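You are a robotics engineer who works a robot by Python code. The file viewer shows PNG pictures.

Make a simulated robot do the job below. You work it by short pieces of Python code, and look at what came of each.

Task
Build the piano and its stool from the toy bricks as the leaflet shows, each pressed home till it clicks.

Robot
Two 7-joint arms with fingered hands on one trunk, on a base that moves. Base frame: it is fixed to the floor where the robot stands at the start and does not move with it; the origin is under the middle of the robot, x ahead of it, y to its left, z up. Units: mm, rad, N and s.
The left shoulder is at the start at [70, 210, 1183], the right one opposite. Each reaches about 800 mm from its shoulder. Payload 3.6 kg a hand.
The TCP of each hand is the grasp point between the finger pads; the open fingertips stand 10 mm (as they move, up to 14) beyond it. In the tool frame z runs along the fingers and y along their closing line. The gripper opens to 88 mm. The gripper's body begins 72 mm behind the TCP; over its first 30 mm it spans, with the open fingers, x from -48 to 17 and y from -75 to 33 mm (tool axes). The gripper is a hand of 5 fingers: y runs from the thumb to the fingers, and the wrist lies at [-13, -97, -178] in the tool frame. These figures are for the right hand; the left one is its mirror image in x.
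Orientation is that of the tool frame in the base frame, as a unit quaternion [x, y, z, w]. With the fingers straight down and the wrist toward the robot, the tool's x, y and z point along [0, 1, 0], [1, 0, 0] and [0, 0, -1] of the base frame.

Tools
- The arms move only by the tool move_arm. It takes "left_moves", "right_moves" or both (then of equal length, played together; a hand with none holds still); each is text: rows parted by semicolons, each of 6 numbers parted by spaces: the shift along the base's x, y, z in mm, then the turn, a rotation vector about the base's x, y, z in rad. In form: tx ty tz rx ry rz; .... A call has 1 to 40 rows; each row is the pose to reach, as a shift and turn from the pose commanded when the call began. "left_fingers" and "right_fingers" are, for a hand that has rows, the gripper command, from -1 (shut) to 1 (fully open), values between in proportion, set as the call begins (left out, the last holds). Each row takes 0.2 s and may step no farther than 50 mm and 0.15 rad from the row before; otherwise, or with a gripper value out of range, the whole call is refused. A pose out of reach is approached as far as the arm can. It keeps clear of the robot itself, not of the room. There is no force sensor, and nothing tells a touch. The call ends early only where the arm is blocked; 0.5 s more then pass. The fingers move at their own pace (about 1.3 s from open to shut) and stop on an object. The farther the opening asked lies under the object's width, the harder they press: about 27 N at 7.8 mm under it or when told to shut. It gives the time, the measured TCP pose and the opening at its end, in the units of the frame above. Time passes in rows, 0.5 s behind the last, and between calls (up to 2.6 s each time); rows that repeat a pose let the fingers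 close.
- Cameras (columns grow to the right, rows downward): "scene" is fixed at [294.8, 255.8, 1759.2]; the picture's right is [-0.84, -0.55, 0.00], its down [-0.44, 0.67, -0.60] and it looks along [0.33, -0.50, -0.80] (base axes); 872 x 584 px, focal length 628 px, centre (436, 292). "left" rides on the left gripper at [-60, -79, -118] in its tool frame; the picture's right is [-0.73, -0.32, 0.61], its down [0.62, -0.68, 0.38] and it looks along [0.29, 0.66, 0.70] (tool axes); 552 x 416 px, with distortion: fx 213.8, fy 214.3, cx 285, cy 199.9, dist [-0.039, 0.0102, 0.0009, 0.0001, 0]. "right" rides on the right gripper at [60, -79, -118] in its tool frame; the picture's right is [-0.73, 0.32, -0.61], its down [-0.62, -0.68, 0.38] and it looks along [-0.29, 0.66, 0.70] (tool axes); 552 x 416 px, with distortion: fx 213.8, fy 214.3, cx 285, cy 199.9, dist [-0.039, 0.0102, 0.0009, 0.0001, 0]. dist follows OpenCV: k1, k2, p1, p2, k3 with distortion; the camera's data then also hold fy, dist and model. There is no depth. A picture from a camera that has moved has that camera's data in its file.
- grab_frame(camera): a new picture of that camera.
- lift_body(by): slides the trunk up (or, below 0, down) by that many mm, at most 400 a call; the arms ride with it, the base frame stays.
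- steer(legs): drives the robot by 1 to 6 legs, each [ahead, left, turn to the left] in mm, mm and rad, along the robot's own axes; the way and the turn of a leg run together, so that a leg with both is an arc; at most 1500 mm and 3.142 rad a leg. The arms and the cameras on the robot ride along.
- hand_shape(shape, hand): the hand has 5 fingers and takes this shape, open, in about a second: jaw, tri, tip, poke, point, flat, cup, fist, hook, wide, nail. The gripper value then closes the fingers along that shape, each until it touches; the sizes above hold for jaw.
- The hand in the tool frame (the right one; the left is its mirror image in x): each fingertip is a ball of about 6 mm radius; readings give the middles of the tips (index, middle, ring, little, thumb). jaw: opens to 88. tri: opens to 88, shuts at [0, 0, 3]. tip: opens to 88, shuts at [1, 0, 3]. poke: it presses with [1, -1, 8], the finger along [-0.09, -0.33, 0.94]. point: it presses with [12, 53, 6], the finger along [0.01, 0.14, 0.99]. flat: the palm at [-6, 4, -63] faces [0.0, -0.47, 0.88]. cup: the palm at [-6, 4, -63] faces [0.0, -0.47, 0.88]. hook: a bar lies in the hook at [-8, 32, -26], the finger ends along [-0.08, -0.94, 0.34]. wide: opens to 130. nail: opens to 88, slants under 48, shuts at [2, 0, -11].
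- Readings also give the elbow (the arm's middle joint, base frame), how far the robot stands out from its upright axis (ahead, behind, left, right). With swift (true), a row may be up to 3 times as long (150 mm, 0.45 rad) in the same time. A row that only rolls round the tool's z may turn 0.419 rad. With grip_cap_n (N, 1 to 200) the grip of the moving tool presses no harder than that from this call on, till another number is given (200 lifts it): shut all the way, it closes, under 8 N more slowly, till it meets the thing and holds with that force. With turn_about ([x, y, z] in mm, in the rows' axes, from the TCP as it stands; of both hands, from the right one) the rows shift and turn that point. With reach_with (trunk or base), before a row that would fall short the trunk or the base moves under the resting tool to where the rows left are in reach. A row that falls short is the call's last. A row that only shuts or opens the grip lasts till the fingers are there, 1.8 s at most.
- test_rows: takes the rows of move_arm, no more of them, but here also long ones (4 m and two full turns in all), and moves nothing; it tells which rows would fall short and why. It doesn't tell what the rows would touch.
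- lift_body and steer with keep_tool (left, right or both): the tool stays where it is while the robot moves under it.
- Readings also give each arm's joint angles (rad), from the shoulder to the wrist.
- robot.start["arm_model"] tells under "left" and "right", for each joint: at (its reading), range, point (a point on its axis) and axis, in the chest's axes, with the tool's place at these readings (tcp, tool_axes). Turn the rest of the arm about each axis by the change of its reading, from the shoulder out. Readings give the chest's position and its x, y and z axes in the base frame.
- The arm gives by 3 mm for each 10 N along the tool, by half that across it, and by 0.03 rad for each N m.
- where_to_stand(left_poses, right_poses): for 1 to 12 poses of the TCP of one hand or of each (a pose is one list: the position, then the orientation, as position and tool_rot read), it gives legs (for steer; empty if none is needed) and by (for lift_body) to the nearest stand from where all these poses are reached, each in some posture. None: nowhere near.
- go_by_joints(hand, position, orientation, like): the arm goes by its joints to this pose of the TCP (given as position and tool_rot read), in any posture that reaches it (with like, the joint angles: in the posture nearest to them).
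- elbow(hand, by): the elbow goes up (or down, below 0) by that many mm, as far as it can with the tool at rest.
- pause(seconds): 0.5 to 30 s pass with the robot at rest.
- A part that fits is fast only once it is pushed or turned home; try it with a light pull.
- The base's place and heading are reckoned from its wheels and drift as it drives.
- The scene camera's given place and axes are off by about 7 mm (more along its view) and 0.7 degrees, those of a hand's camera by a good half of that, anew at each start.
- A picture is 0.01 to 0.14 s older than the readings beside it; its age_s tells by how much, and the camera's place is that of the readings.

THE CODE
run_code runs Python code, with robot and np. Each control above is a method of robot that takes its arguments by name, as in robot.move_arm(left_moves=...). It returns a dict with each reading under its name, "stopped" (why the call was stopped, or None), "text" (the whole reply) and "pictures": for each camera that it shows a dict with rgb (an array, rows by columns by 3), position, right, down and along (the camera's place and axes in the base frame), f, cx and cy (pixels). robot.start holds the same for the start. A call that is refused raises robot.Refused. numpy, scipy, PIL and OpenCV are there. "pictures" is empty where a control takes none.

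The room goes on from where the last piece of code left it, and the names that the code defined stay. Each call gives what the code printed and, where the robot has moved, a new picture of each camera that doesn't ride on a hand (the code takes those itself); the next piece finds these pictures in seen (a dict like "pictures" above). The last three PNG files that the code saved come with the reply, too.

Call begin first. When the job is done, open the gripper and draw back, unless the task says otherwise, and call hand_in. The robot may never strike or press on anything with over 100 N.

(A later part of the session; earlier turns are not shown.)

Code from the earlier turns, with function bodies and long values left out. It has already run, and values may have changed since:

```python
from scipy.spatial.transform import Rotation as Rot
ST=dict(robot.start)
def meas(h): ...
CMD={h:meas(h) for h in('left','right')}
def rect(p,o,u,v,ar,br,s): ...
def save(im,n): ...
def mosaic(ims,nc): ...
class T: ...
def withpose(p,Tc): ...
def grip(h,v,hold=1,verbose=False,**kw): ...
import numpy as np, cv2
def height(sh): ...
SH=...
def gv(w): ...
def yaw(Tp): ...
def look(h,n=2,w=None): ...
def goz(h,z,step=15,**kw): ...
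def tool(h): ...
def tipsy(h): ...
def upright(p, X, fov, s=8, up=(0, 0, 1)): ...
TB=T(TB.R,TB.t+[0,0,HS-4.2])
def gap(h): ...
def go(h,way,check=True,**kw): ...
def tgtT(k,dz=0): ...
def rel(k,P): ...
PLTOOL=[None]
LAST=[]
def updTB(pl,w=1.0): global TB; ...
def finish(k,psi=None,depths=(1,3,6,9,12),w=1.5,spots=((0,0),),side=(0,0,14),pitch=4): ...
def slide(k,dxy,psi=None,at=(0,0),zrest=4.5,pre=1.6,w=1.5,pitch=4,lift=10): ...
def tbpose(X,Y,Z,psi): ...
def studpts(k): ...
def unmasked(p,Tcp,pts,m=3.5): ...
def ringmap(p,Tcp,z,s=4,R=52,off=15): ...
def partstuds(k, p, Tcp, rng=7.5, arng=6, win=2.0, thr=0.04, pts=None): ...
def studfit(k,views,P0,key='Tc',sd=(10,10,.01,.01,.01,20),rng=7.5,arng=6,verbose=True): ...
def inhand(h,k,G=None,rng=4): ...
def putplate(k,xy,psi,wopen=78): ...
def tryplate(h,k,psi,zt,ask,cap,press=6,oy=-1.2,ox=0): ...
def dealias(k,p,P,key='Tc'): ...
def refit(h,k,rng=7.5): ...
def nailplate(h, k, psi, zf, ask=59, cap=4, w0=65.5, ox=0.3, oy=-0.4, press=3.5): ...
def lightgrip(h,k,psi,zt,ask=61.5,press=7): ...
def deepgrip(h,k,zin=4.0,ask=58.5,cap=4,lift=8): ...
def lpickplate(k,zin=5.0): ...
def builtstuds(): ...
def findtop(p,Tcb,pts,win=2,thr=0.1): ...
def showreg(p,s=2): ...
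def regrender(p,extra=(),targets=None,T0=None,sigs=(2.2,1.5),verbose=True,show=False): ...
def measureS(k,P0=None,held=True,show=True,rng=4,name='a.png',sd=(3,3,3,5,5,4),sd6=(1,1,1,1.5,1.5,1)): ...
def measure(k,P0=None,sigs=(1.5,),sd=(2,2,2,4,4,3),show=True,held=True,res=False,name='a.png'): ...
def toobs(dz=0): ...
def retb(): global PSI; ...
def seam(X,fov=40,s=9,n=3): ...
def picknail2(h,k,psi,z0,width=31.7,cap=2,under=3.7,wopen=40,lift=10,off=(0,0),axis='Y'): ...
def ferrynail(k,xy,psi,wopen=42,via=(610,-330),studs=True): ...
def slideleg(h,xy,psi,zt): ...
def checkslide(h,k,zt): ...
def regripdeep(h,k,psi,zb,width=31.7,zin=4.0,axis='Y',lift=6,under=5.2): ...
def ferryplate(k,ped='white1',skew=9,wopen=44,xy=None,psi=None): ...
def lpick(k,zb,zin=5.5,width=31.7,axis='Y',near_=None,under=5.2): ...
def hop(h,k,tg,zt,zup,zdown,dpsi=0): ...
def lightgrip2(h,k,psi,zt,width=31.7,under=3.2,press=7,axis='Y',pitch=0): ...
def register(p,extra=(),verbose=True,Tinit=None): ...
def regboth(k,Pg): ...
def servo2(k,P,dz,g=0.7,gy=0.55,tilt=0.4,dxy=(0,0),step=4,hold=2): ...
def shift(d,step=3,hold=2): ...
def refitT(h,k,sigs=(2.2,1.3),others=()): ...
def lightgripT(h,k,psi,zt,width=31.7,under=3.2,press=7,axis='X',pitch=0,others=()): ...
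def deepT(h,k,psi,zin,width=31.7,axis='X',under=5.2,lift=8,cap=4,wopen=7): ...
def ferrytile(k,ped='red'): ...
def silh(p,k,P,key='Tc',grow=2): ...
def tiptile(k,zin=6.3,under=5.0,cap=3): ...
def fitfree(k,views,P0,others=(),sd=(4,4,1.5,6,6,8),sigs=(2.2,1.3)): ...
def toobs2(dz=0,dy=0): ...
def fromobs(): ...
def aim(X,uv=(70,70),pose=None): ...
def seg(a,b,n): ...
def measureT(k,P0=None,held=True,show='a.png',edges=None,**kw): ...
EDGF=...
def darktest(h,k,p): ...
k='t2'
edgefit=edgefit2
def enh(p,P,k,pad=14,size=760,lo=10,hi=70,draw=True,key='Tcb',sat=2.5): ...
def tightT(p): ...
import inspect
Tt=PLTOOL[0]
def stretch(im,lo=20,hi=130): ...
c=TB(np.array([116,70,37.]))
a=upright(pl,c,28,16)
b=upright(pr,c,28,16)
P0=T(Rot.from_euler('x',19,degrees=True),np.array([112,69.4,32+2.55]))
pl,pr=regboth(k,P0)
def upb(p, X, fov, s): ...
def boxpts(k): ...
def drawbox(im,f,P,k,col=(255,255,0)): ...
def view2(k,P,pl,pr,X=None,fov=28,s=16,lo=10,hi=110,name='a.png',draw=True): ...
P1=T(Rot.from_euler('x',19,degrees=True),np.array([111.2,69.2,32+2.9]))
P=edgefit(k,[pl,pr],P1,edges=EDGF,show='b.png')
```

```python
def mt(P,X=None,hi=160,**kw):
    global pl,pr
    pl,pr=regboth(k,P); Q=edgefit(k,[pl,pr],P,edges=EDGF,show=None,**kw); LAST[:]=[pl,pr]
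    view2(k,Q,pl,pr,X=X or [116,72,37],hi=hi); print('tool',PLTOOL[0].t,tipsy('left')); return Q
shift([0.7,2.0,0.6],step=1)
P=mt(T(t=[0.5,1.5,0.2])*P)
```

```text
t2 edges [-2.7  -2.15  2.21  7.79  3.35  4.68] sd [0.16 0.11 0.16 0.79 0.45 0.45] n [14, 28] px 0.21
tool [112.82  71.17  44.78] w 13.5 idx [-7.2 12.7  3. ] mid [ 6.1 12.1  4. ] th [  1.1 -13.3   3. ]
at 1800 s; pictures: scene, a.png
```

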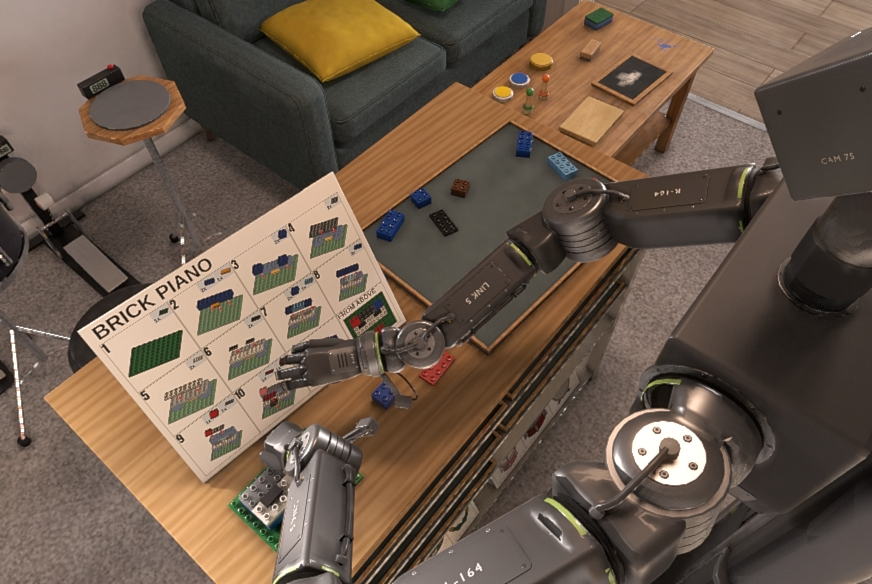

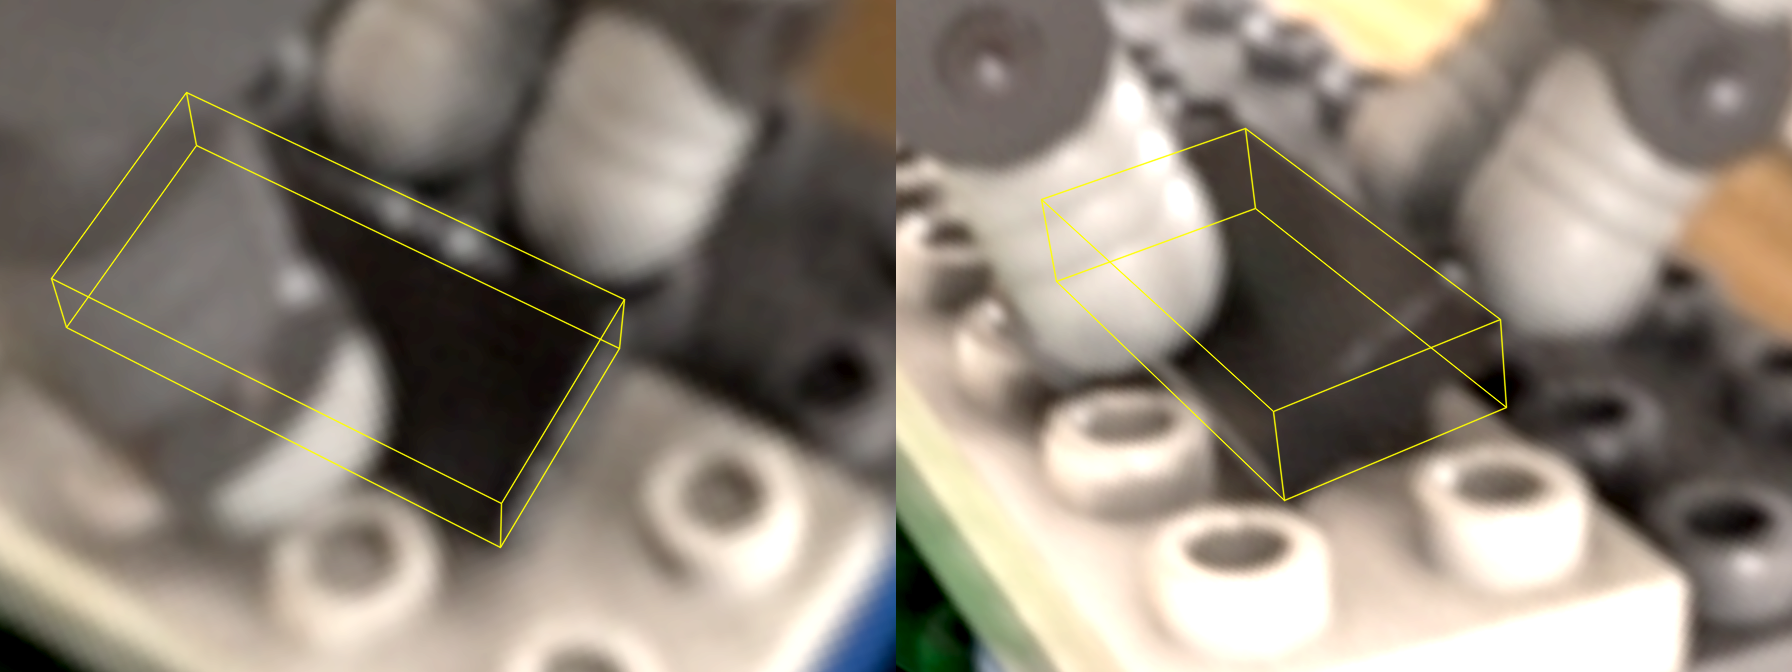

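```python
P1=T(Rot.from_euler('xyz',[22,0,2],degrees=True),np.array([110.8,69.0,32+3.0]))
pl,pr=look('left',6),look('right',6)
pl['Tcb'],pr['Tcb']=LAST[0]['Tcb'],LAST[1]['Tcb']
fs=view2(k,P1,pl,pr,X=[116,70,37],lo=10,hi=100,draw=False,name='b.png')
fs=view2(k,P1,pl,pr,X=[116,70,37],lo=10,hi=100,draw=True,name='a.png')
Tn=pl['Tc']*pl['Tcb'].inv(); print(Tn.t,yaw(Tn),TB.t,yaw(TB))
```

```text
[595.45 202.36 827.65] -95.12298836861798 [595.56 202.79 828.2 ] -95.19885917046676
at 1800 s; pictures: b.png, a.png
```

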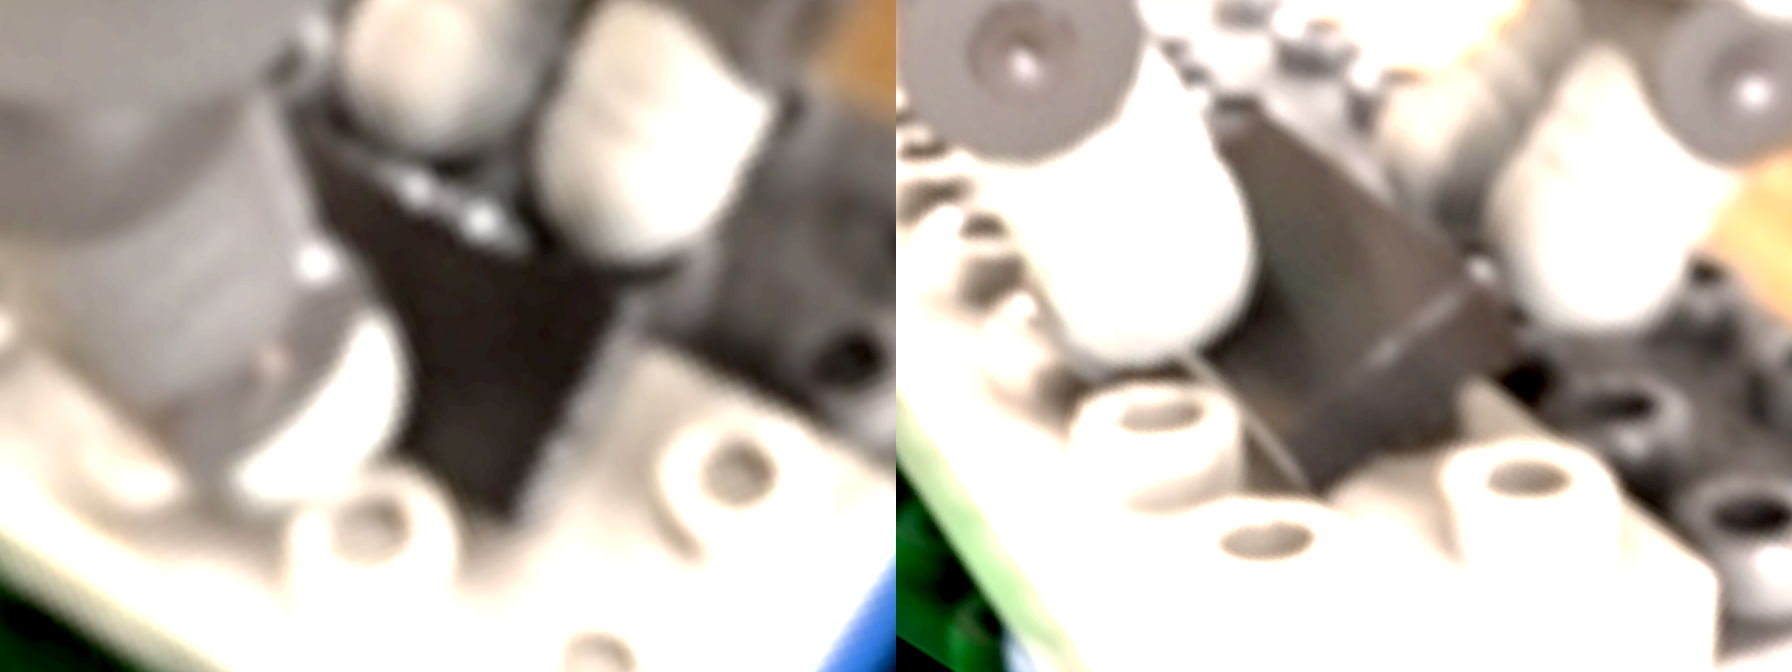

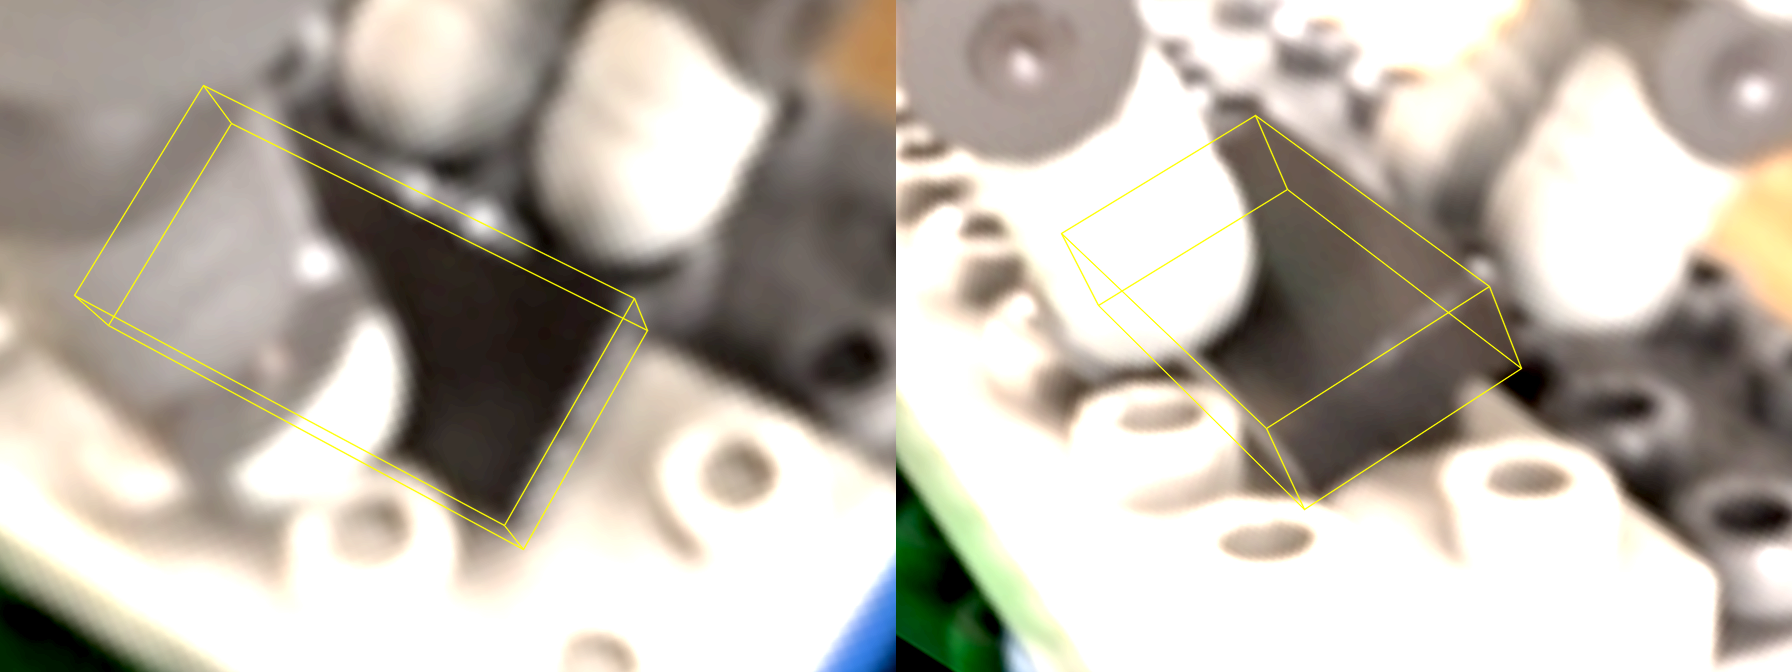

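```python
go('left',[(CMD['left'][0]+TB.q.apply([0,-1.5,1.5]),None)],step=1,hold=1,verbose=False)
go('left',[(CMD['left'][0]+TB.q.apply([0,0,10]),None)],step=2.5,hold=1,verbose=False)
grip('left',gv(34),hold=3)
pl,pr=regboth(k,P1); LAST[:]=[pl,pr]
fs=view2(k,P1,pl,pr,X=[116,70,37],lo=10,hi=120,draw=False,name='b.png')
fs=view2(k,P1,pl,pr,X=[116,70,37],lo=10,hi=120,draw=True,name='a.png')
print(PLTOOL[0].t)
```

```text
[113.13  69.29  55.64]
at 1804 s; pictures: scene, b.png, a.png
```

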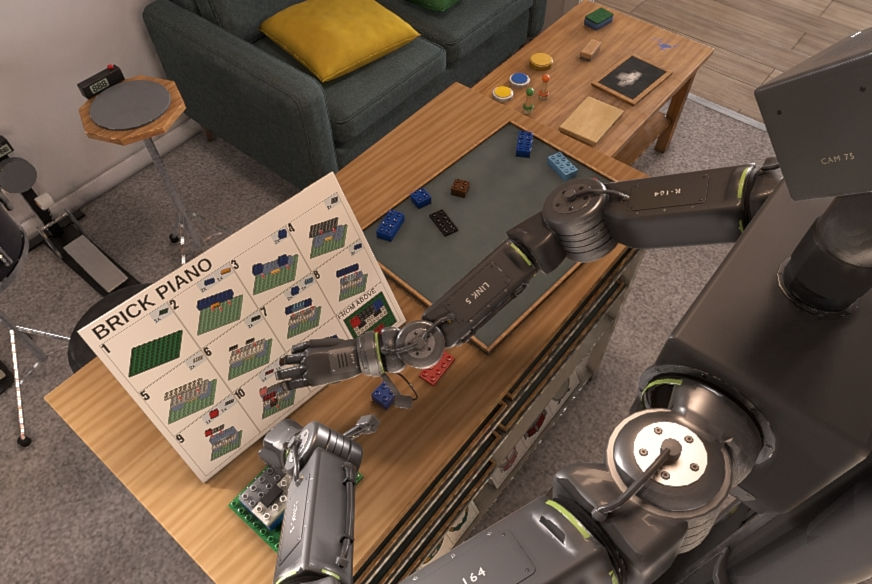

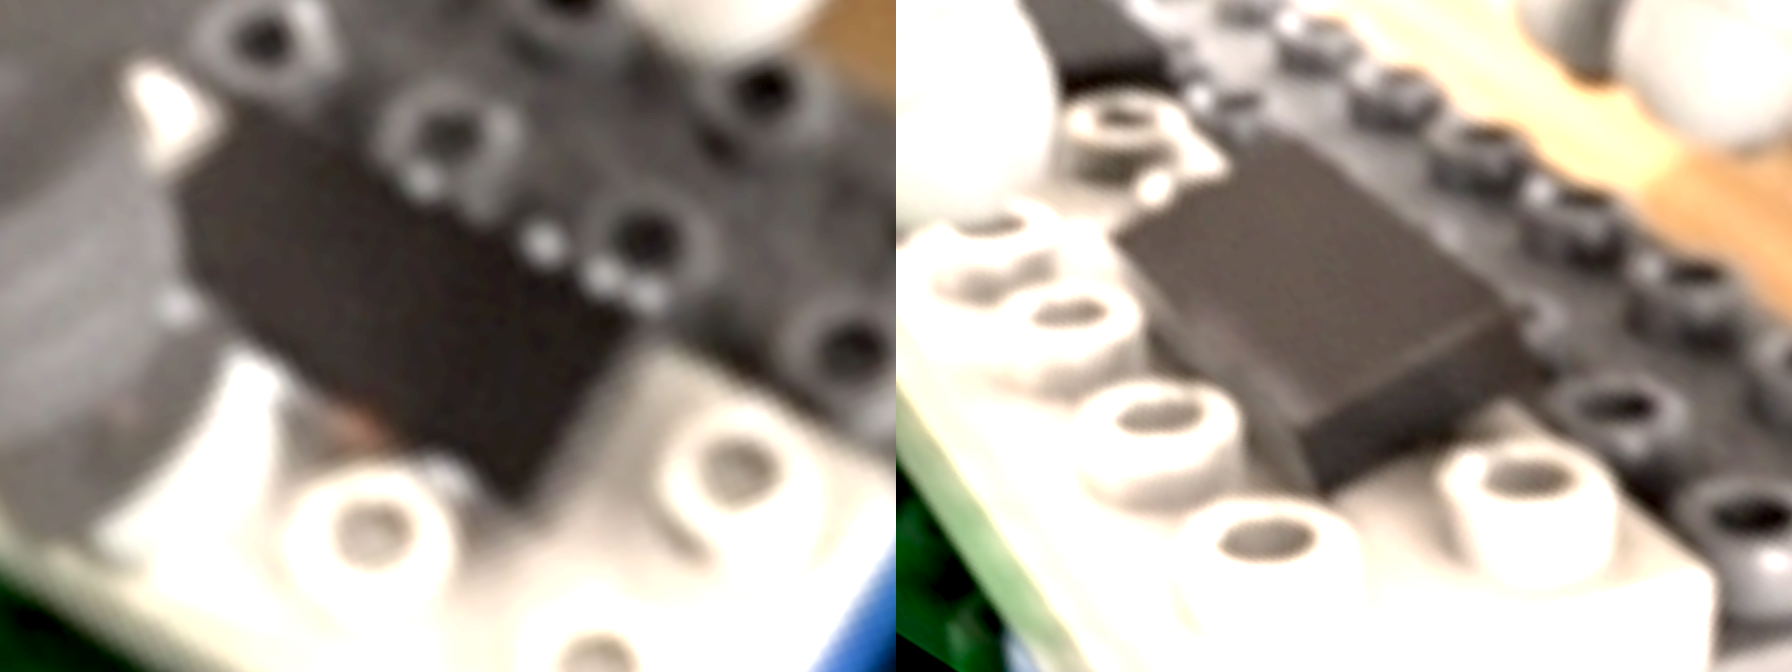

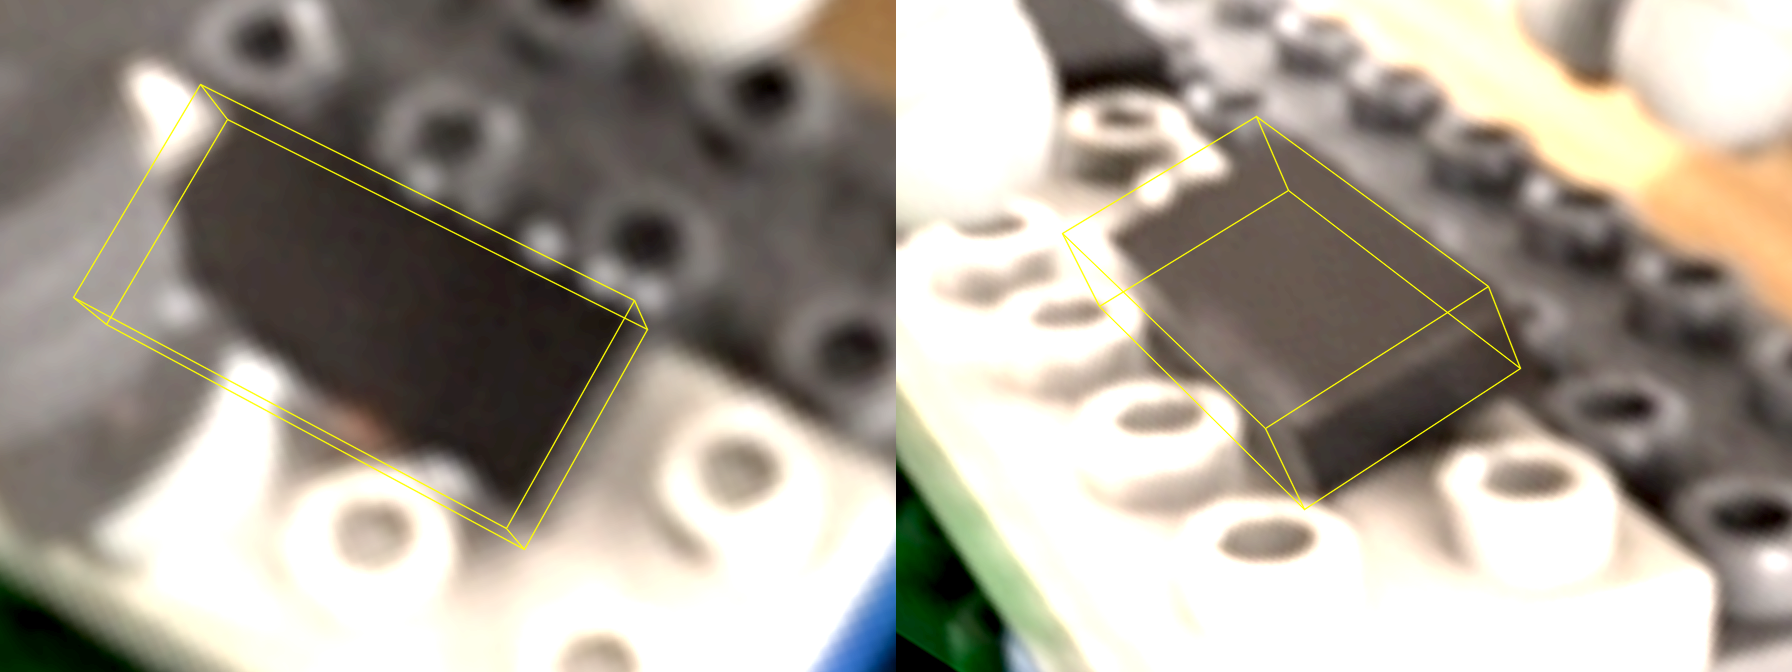

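```python
P1=T(Rot.from_euler('xyz',[18,0,0],degrees=True),np.array([111.0,70.2,32+2.7]))
P=edgefit(k,[pl,pr],P1,edges=EDGF,show='b.png')
fs=view2(k,P,pl,pr,X=[116,70,37],hi=160)
print(P(boxpts(k)).round(1))
```

```text
t2 edges [-0.56 -1.59  1.83 14.04 -2.37 -1.45] sd [0.15 0.08 0.14 0.6  0.4  0.31] n [20, 31] px 0.38
[[ 95.5  63.2  31.3]
 [127.2  62.4  32.6]
 [127.4  77.6  36.4]
 [ 95.7  78.4  35.1]
 [ 95.2  61.7  37.5]
 [126.9  60.8  38.8]
 [127.1  76.1  42.6]
 [ 95.4  76.9  41.3]]
at 1804 s; pictures: b.png, a.png
```

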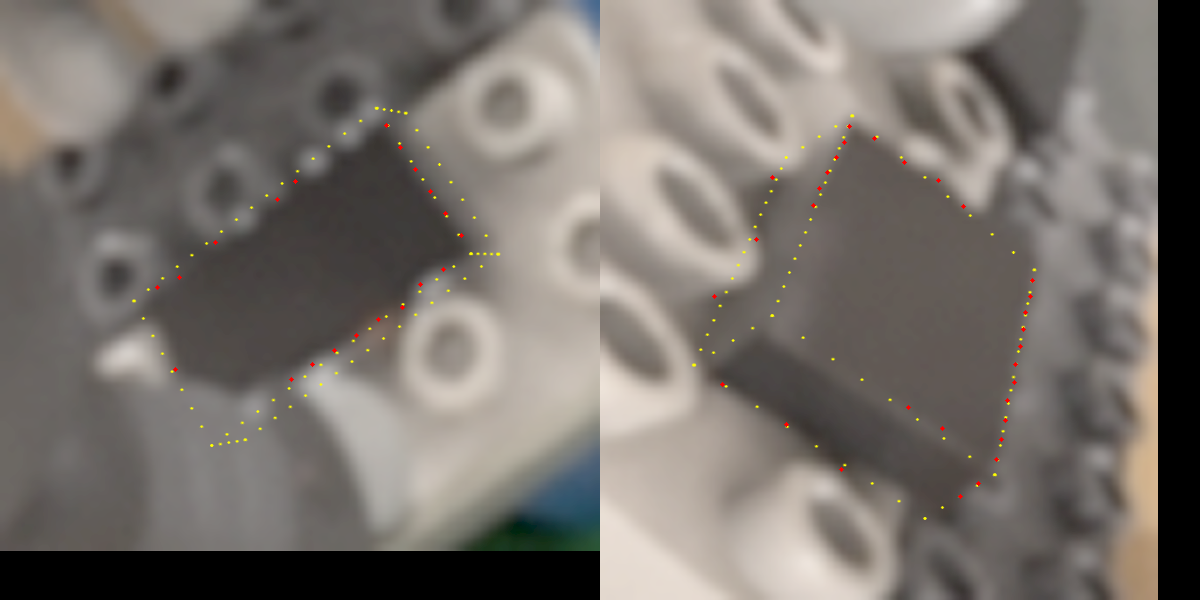

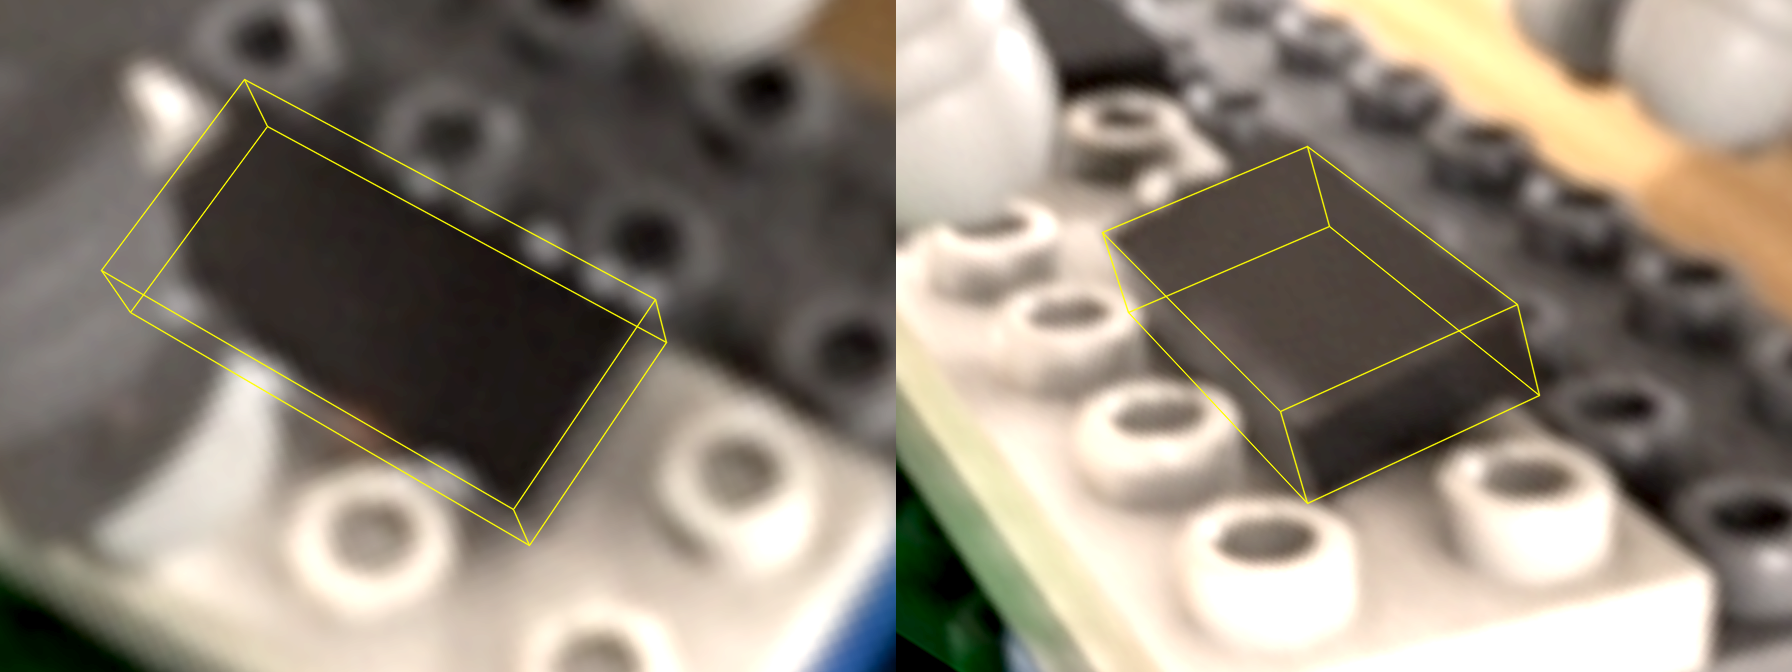

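```python
from scipy.optimize import least_squares
def hingeP(v): # x, yfront, roll, yaw
    R=Rot.from_euler('xz',[v[2],v[3]],degrees=True); return T(R,np.array([v[0],v[1],32.])+R.apply([0,7.85,0]))
cl=[(1,(1,-1,1),(1303-896,430)),(1,(1,1,1),(1512-896,310)),(1,(-1,-1,1),(1113-896,240)),(1,(1,-1,0),(1325-896,495)),(0,(1,-1,1),(515,499)),(0,(1,1,1),(634,320)),(0,(-1,1,1),(236,98))]
def res(v,b=0.35):
    P=hingeP(v); r=[]
    for vi,(sx,sy,sz),px in cl:
        r+=list((fs[vi](P(np.array([sx*(15.85-b),sy*(7.85-b),(6.4-b) if sz else b])))[0]-px)/16)
    return np.array(r)
s=least_squares(res,[112,64,17,0]); print(s.x, res(s.x).round(2))
P=hingeP(s.x); fs=view2(k,P,pl,pr,X=[116,70,37],hi=160)
```

```text
[111.37  62.68  15.     0.72] [-0.6  -0.48  0.2   0.26 -0.8  -0.56 -0.5   0.34  0.4   0.53  1.02 -1.04  0.03 -0.65]
at 1804 s; pictures: a.png
```

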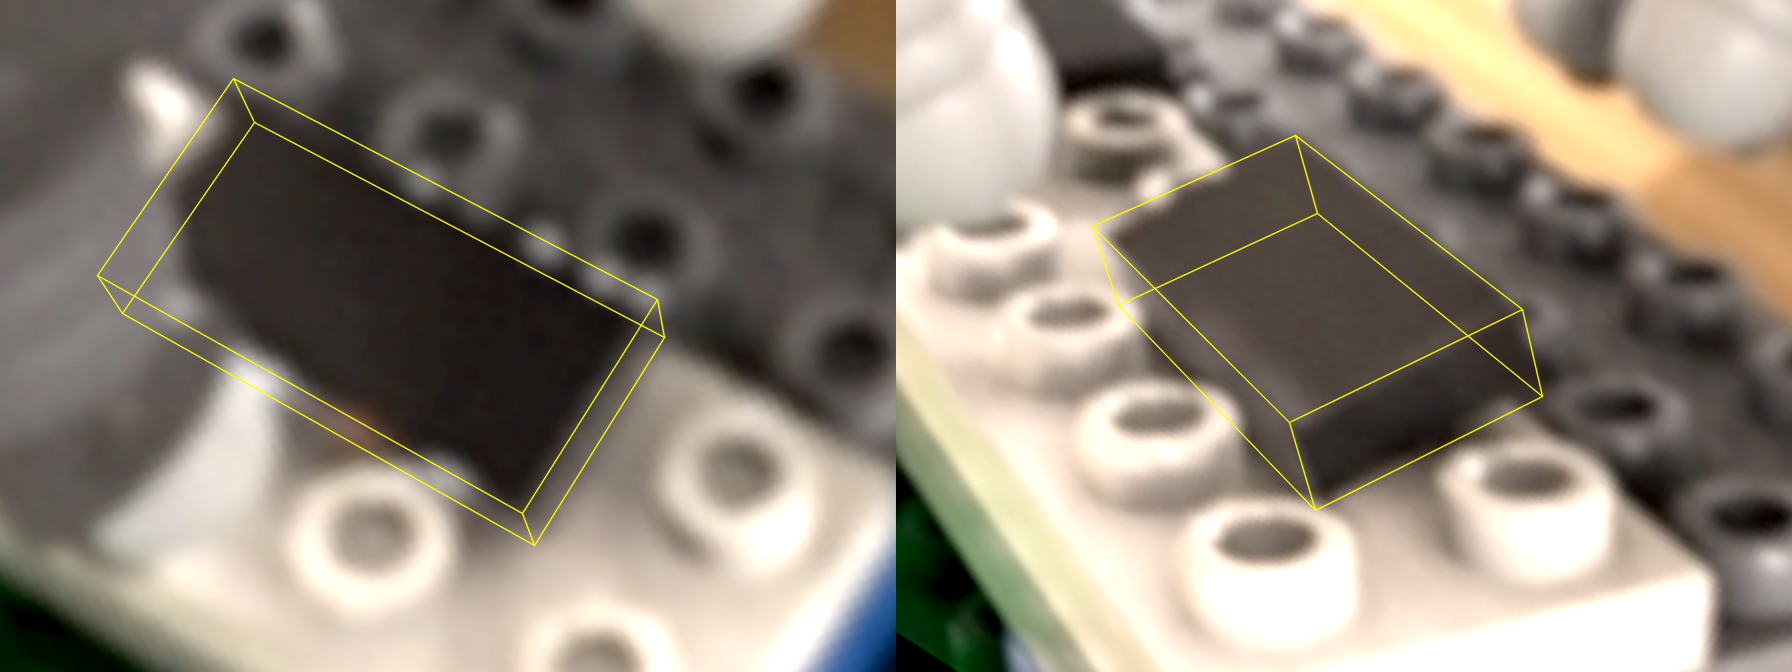

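```python
def truetip(i=4):
    return PLTOOL[0](np.array(ST['left_fingertips'][i]))
def tipto(X,i=4,step=3,hold=1):
    # move so that the (unloaded) fingertip centre is at X in TB
    off=CMD['left'][1].apply(TIP0); d=TB(np.array(X,float))-TB.q.apply(DV)-off
    go('left',[(d,None)],step=step,hold=hold,verbose=False)
updTB(LAST[0]); PSI=yaw(TB)+90
grip('left',gv(34),hold=1,grip_cap_n=200)
pl,pr=regboth(k,P); TIP0=np.array(ST['left_fingertips'][4]); DV=PLTOOL[0].t-TB.inv()(CMD['left'][0]); print('DV',DV,TIP0,truetip())
tipto([111.5,66.5,53],step=8); tipto([111.5,66.5,48],step=3)
pl,pr=regboth(k,P); print(truetip(),tipsy('left')); DV=PLTOOL[0].t-TB.inv()(CMD['left'][0]); print('DV',DV)
fs=view2(k,P,pl,pr,X=[116,70,40],hi=160)
```

```text
DV [-0.12 -0.02  0.15] [ -0.3 -24.2   2.6] [113.03  45.07  53.04]
[111.38  66.94  48.18] w 34.5 idx [-6.9 23.   2.9] mid [ 7.2 23.2  2.7] th [ -0.3 -24.2   2.6]
DV [-0.25  0.42  0.28]
at 1806 s; pictures: scene, a.png
```

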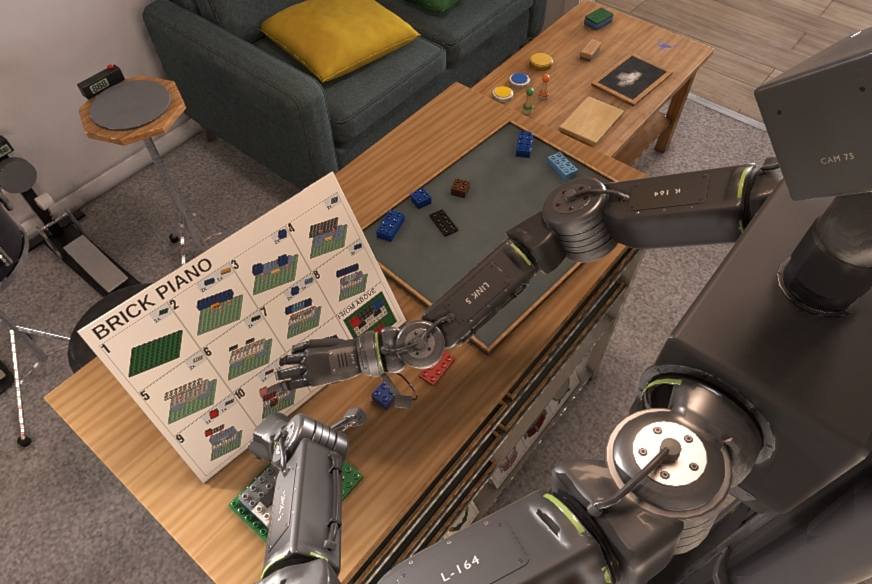

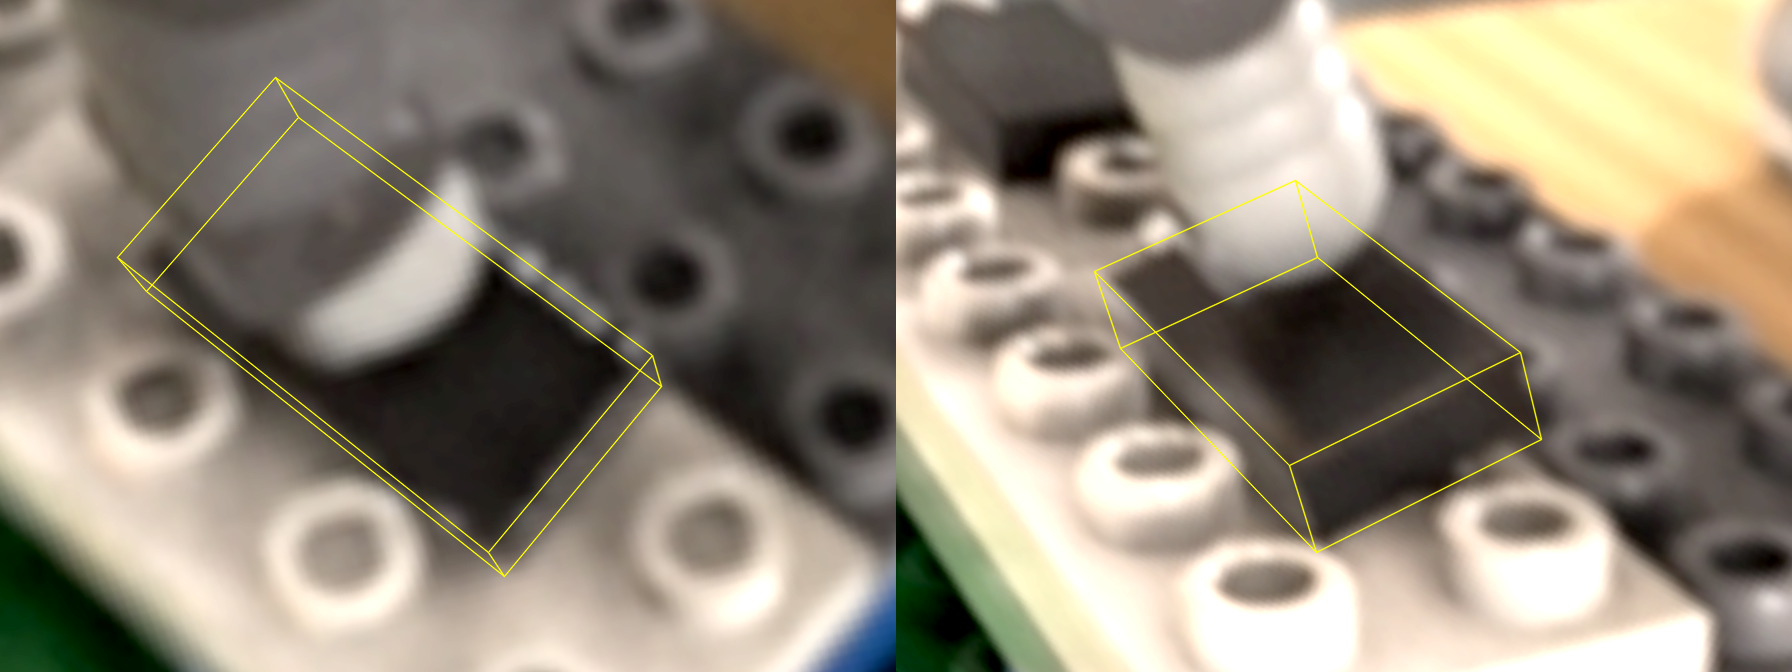

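```python
tipto([111.7,66.6,45.0],step=1)
pl,pr=regboth(k,P); print(truetip(),tipsy('left')); a1=stretch(upb(pr,[116,70,40],28,12)[0],10,160); f1=upb(pr,[116,70,40],28,12)[1]; a1=drawbox(a1,f1,P,k)
tipto([112.0,69.6,45.0],step=0.7,hold=2)
pl,pr=regboth(k,P); print(truetip(),tipsy('left')); a2,f2=upb(pr,[116,70,40],28,12); a2=drawbox(stretch(a2,10,160),f2,P,k)
Tn=pl['Tc']*pl['Tcb'].inv(); print(Tn.t,yaw(Tn),TB.t,yaw(TB))
save(mosaic([a1,a2],2),'b.png'); fs=view2(k,P,pl,pr,X=[116,70,40],hi=160)
```

```text
[111.38  66.28  45.79] w 34.5 idx [-6.9 23.   2.9] mid [ 7.2 23.2  2.7] th [ -0.3 -24.2   2.6]
[112.02  69.55  45.43] w 35.0 idx [-6.9 23.   2.9] mid [ 7.2 23.2  2.7] th [ -0.3 -24.2   2.6]
[595.63 202.62 827.73] -95.13056262064262 [595.93 202.68 828.2 ] -95.13656807067518
at 1809 s; pictures: scene, b.png, a.png
```

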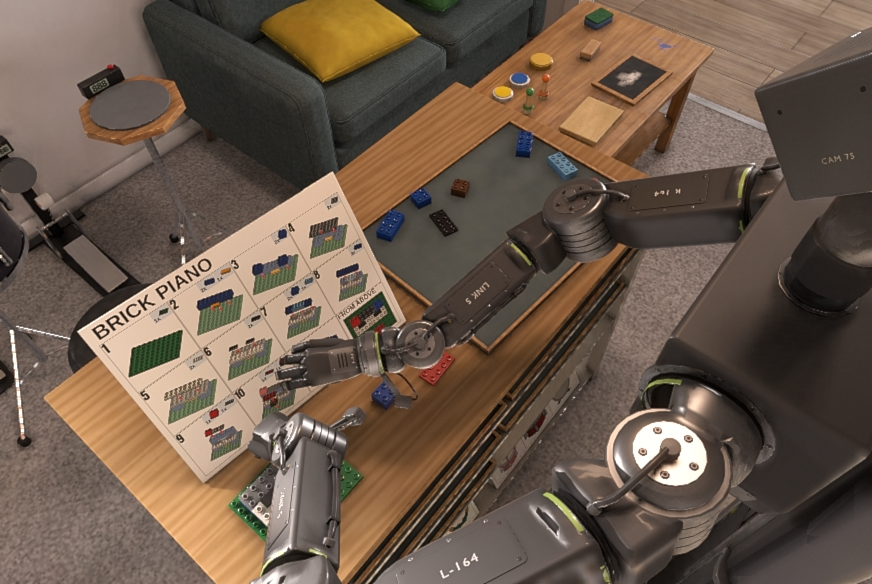

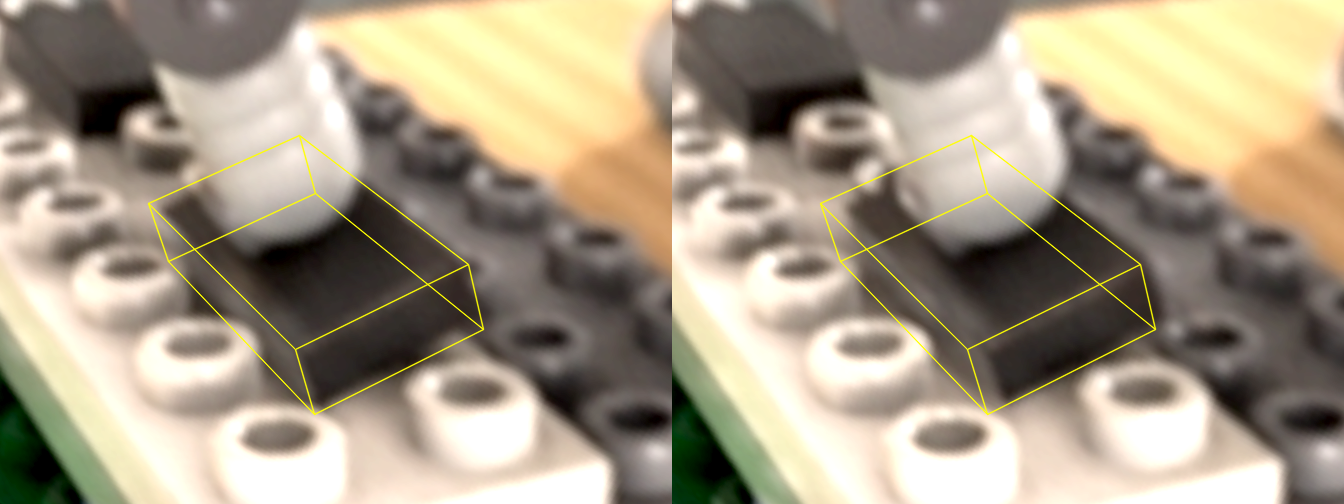

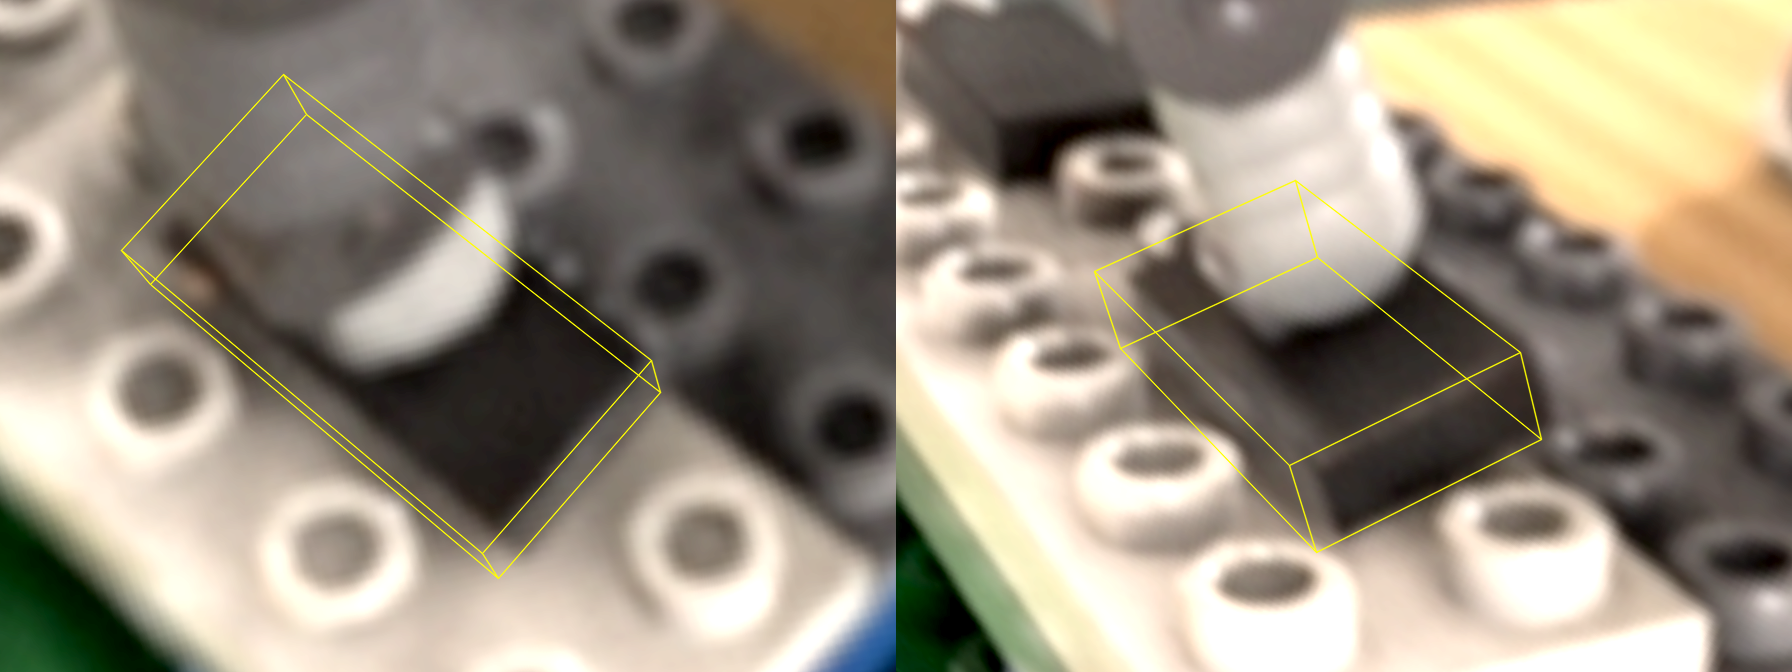

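```python
tipto([112.0,69.6,49.0],step=2); tipto([112.0,72.6,49.0],step=2)
ims=[]
for y,z in((72.6,46.0),(73.1,44.8),(73.6,43.6),(74.0,42.4),(74.2,41.2)):
    tipto([112.0,y,z],step=0.7,hold=1)
    p=look('right',2); p['Tcb']=pr['Tcb']; im,f=upb(p,[116,72,39],26,11); ims.append(drawbox(stretch(im,10,160),f,tgtT(k),k))
    e=meas('left')[0]-CMD['left'][0]; print(y,z,'err',TB.q.inv().apply(e),tipsy('left'))
save(mosaic(ims,3),'a.png')
```

```text
72.6 46.0 err [-0.04 -0.98  1.28] w 35.0 idx [-6.9 23.   2.9] mid [ 7.2 23.2  2.7] th [ -0.3 -24.2   2.6]
73.1 44.8 err [ 0.41 -0.93  2.28] w 34.9 idx [-6.9 23.   2.9] mid [ 7.2 23.2  2.7] th [ -0.3 -24.6   2.5]
73.6 43.6 err [ 1.21 -0.26  2.88] w 35.0 idx [-6.9 23.   2.9] mid [ 7.2 23.2  2.7] th [  1.4 -24.7   2.8]
74.0 42.4 err [ 0.27 -0.24  3.58] w 35.4 idx [-6.9 23.   2.9] mid [ 7.2 23.2  2.7] th [  1.4 -24.7   2.8]
74.2 41.2 err [-0.16 -0.18  4.88] w 35.3 idx [-6.9 23.   2.9] mid [ 7.2 23.2  2.7] th [ -0.2 -25.    3. ]
at 1815 s; pictures: scene, a.png
```

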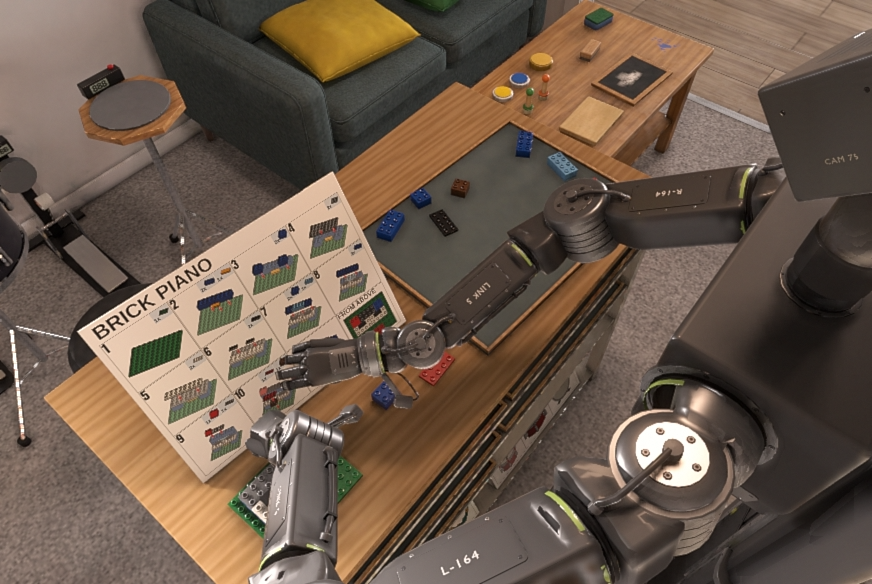

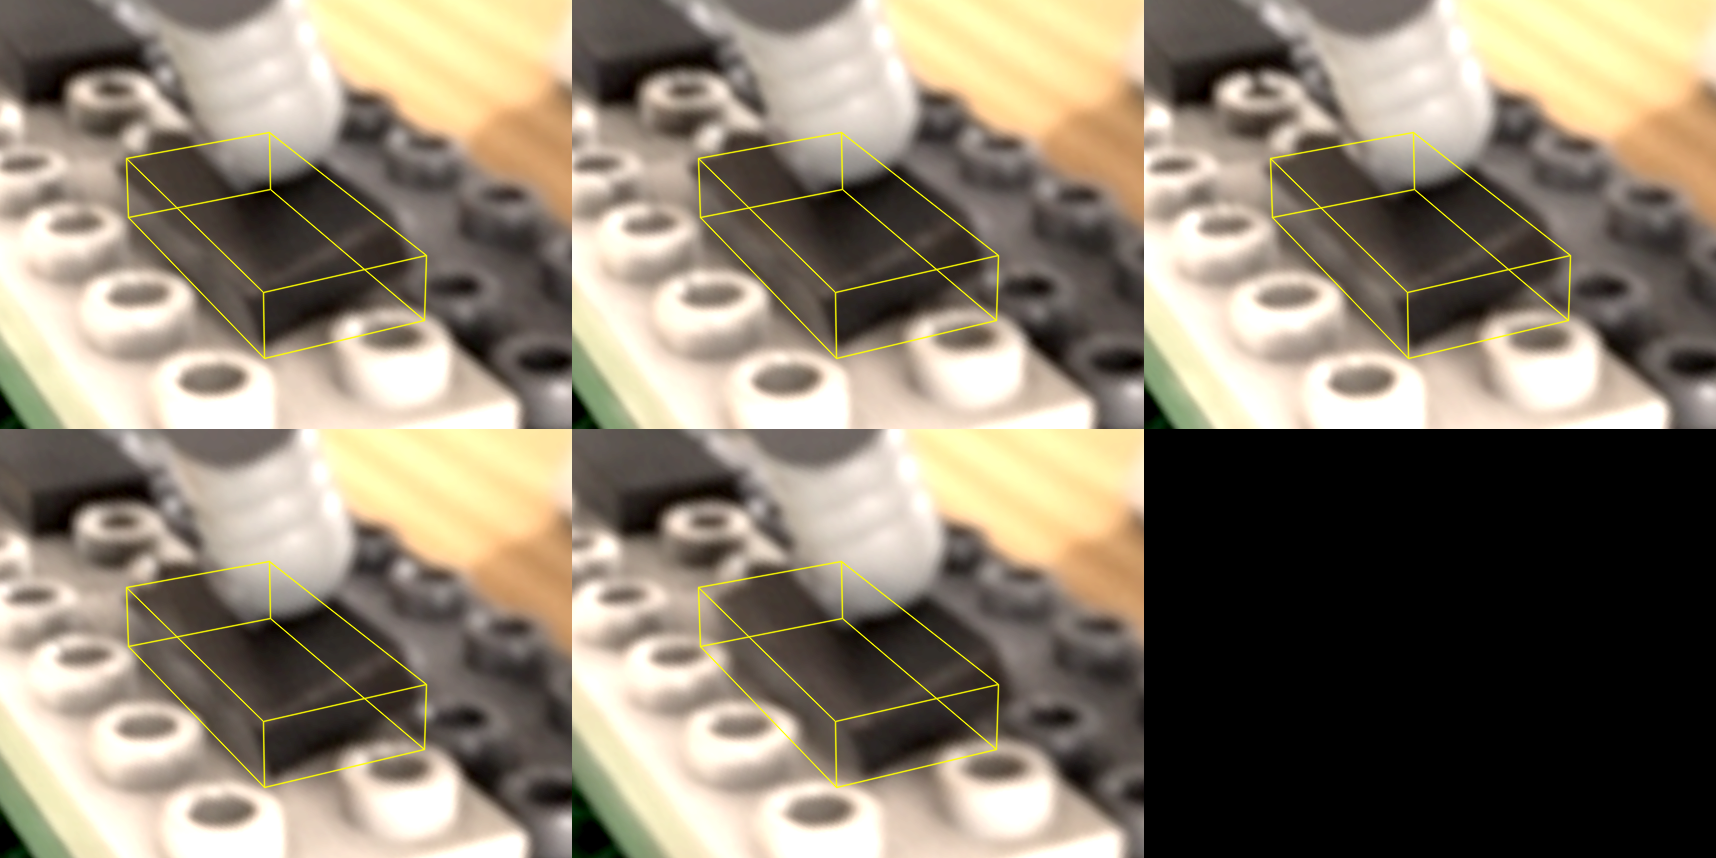

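```python
goz('left',CMD['left'][0][2]+5,step=1.5,verbose=False); goz('left',CMD['left'][0][2]+10,step=4,verbose=False)
go('left',[(CMD['left'][0]+TB.q.apply([0,-22,0]),None)],step=8,hold=1,verbose=False)
pl,pr=regboth(k,P); LAST[:]=[pl,pr]; updTB(pl); PSI=yaw(TB)+90; print(TB.t,yaw(TB),PLTOOL[0].t)
pl2,pr2=look('left',6),look('right',6); pl2['Tcb'],pr2['Tcb']=pl['Tcb'],pr['Tcb']
P=hingeP([111.5,64,14,0])
fs=view2(k,P,pl2,pr2,X=[116,70,37],lo=10,hi=130,draw=False,name='b.png')
fs=view2(k,P,pl2,pr2,X=[116,70,37],lo=10,hi=130)
```

```text
[599.42 198.4  828.2 ] -94.62556109373894 [108.95  71.21  59.57]
at 1818 s; pictures: scene, b.png, a.png
```

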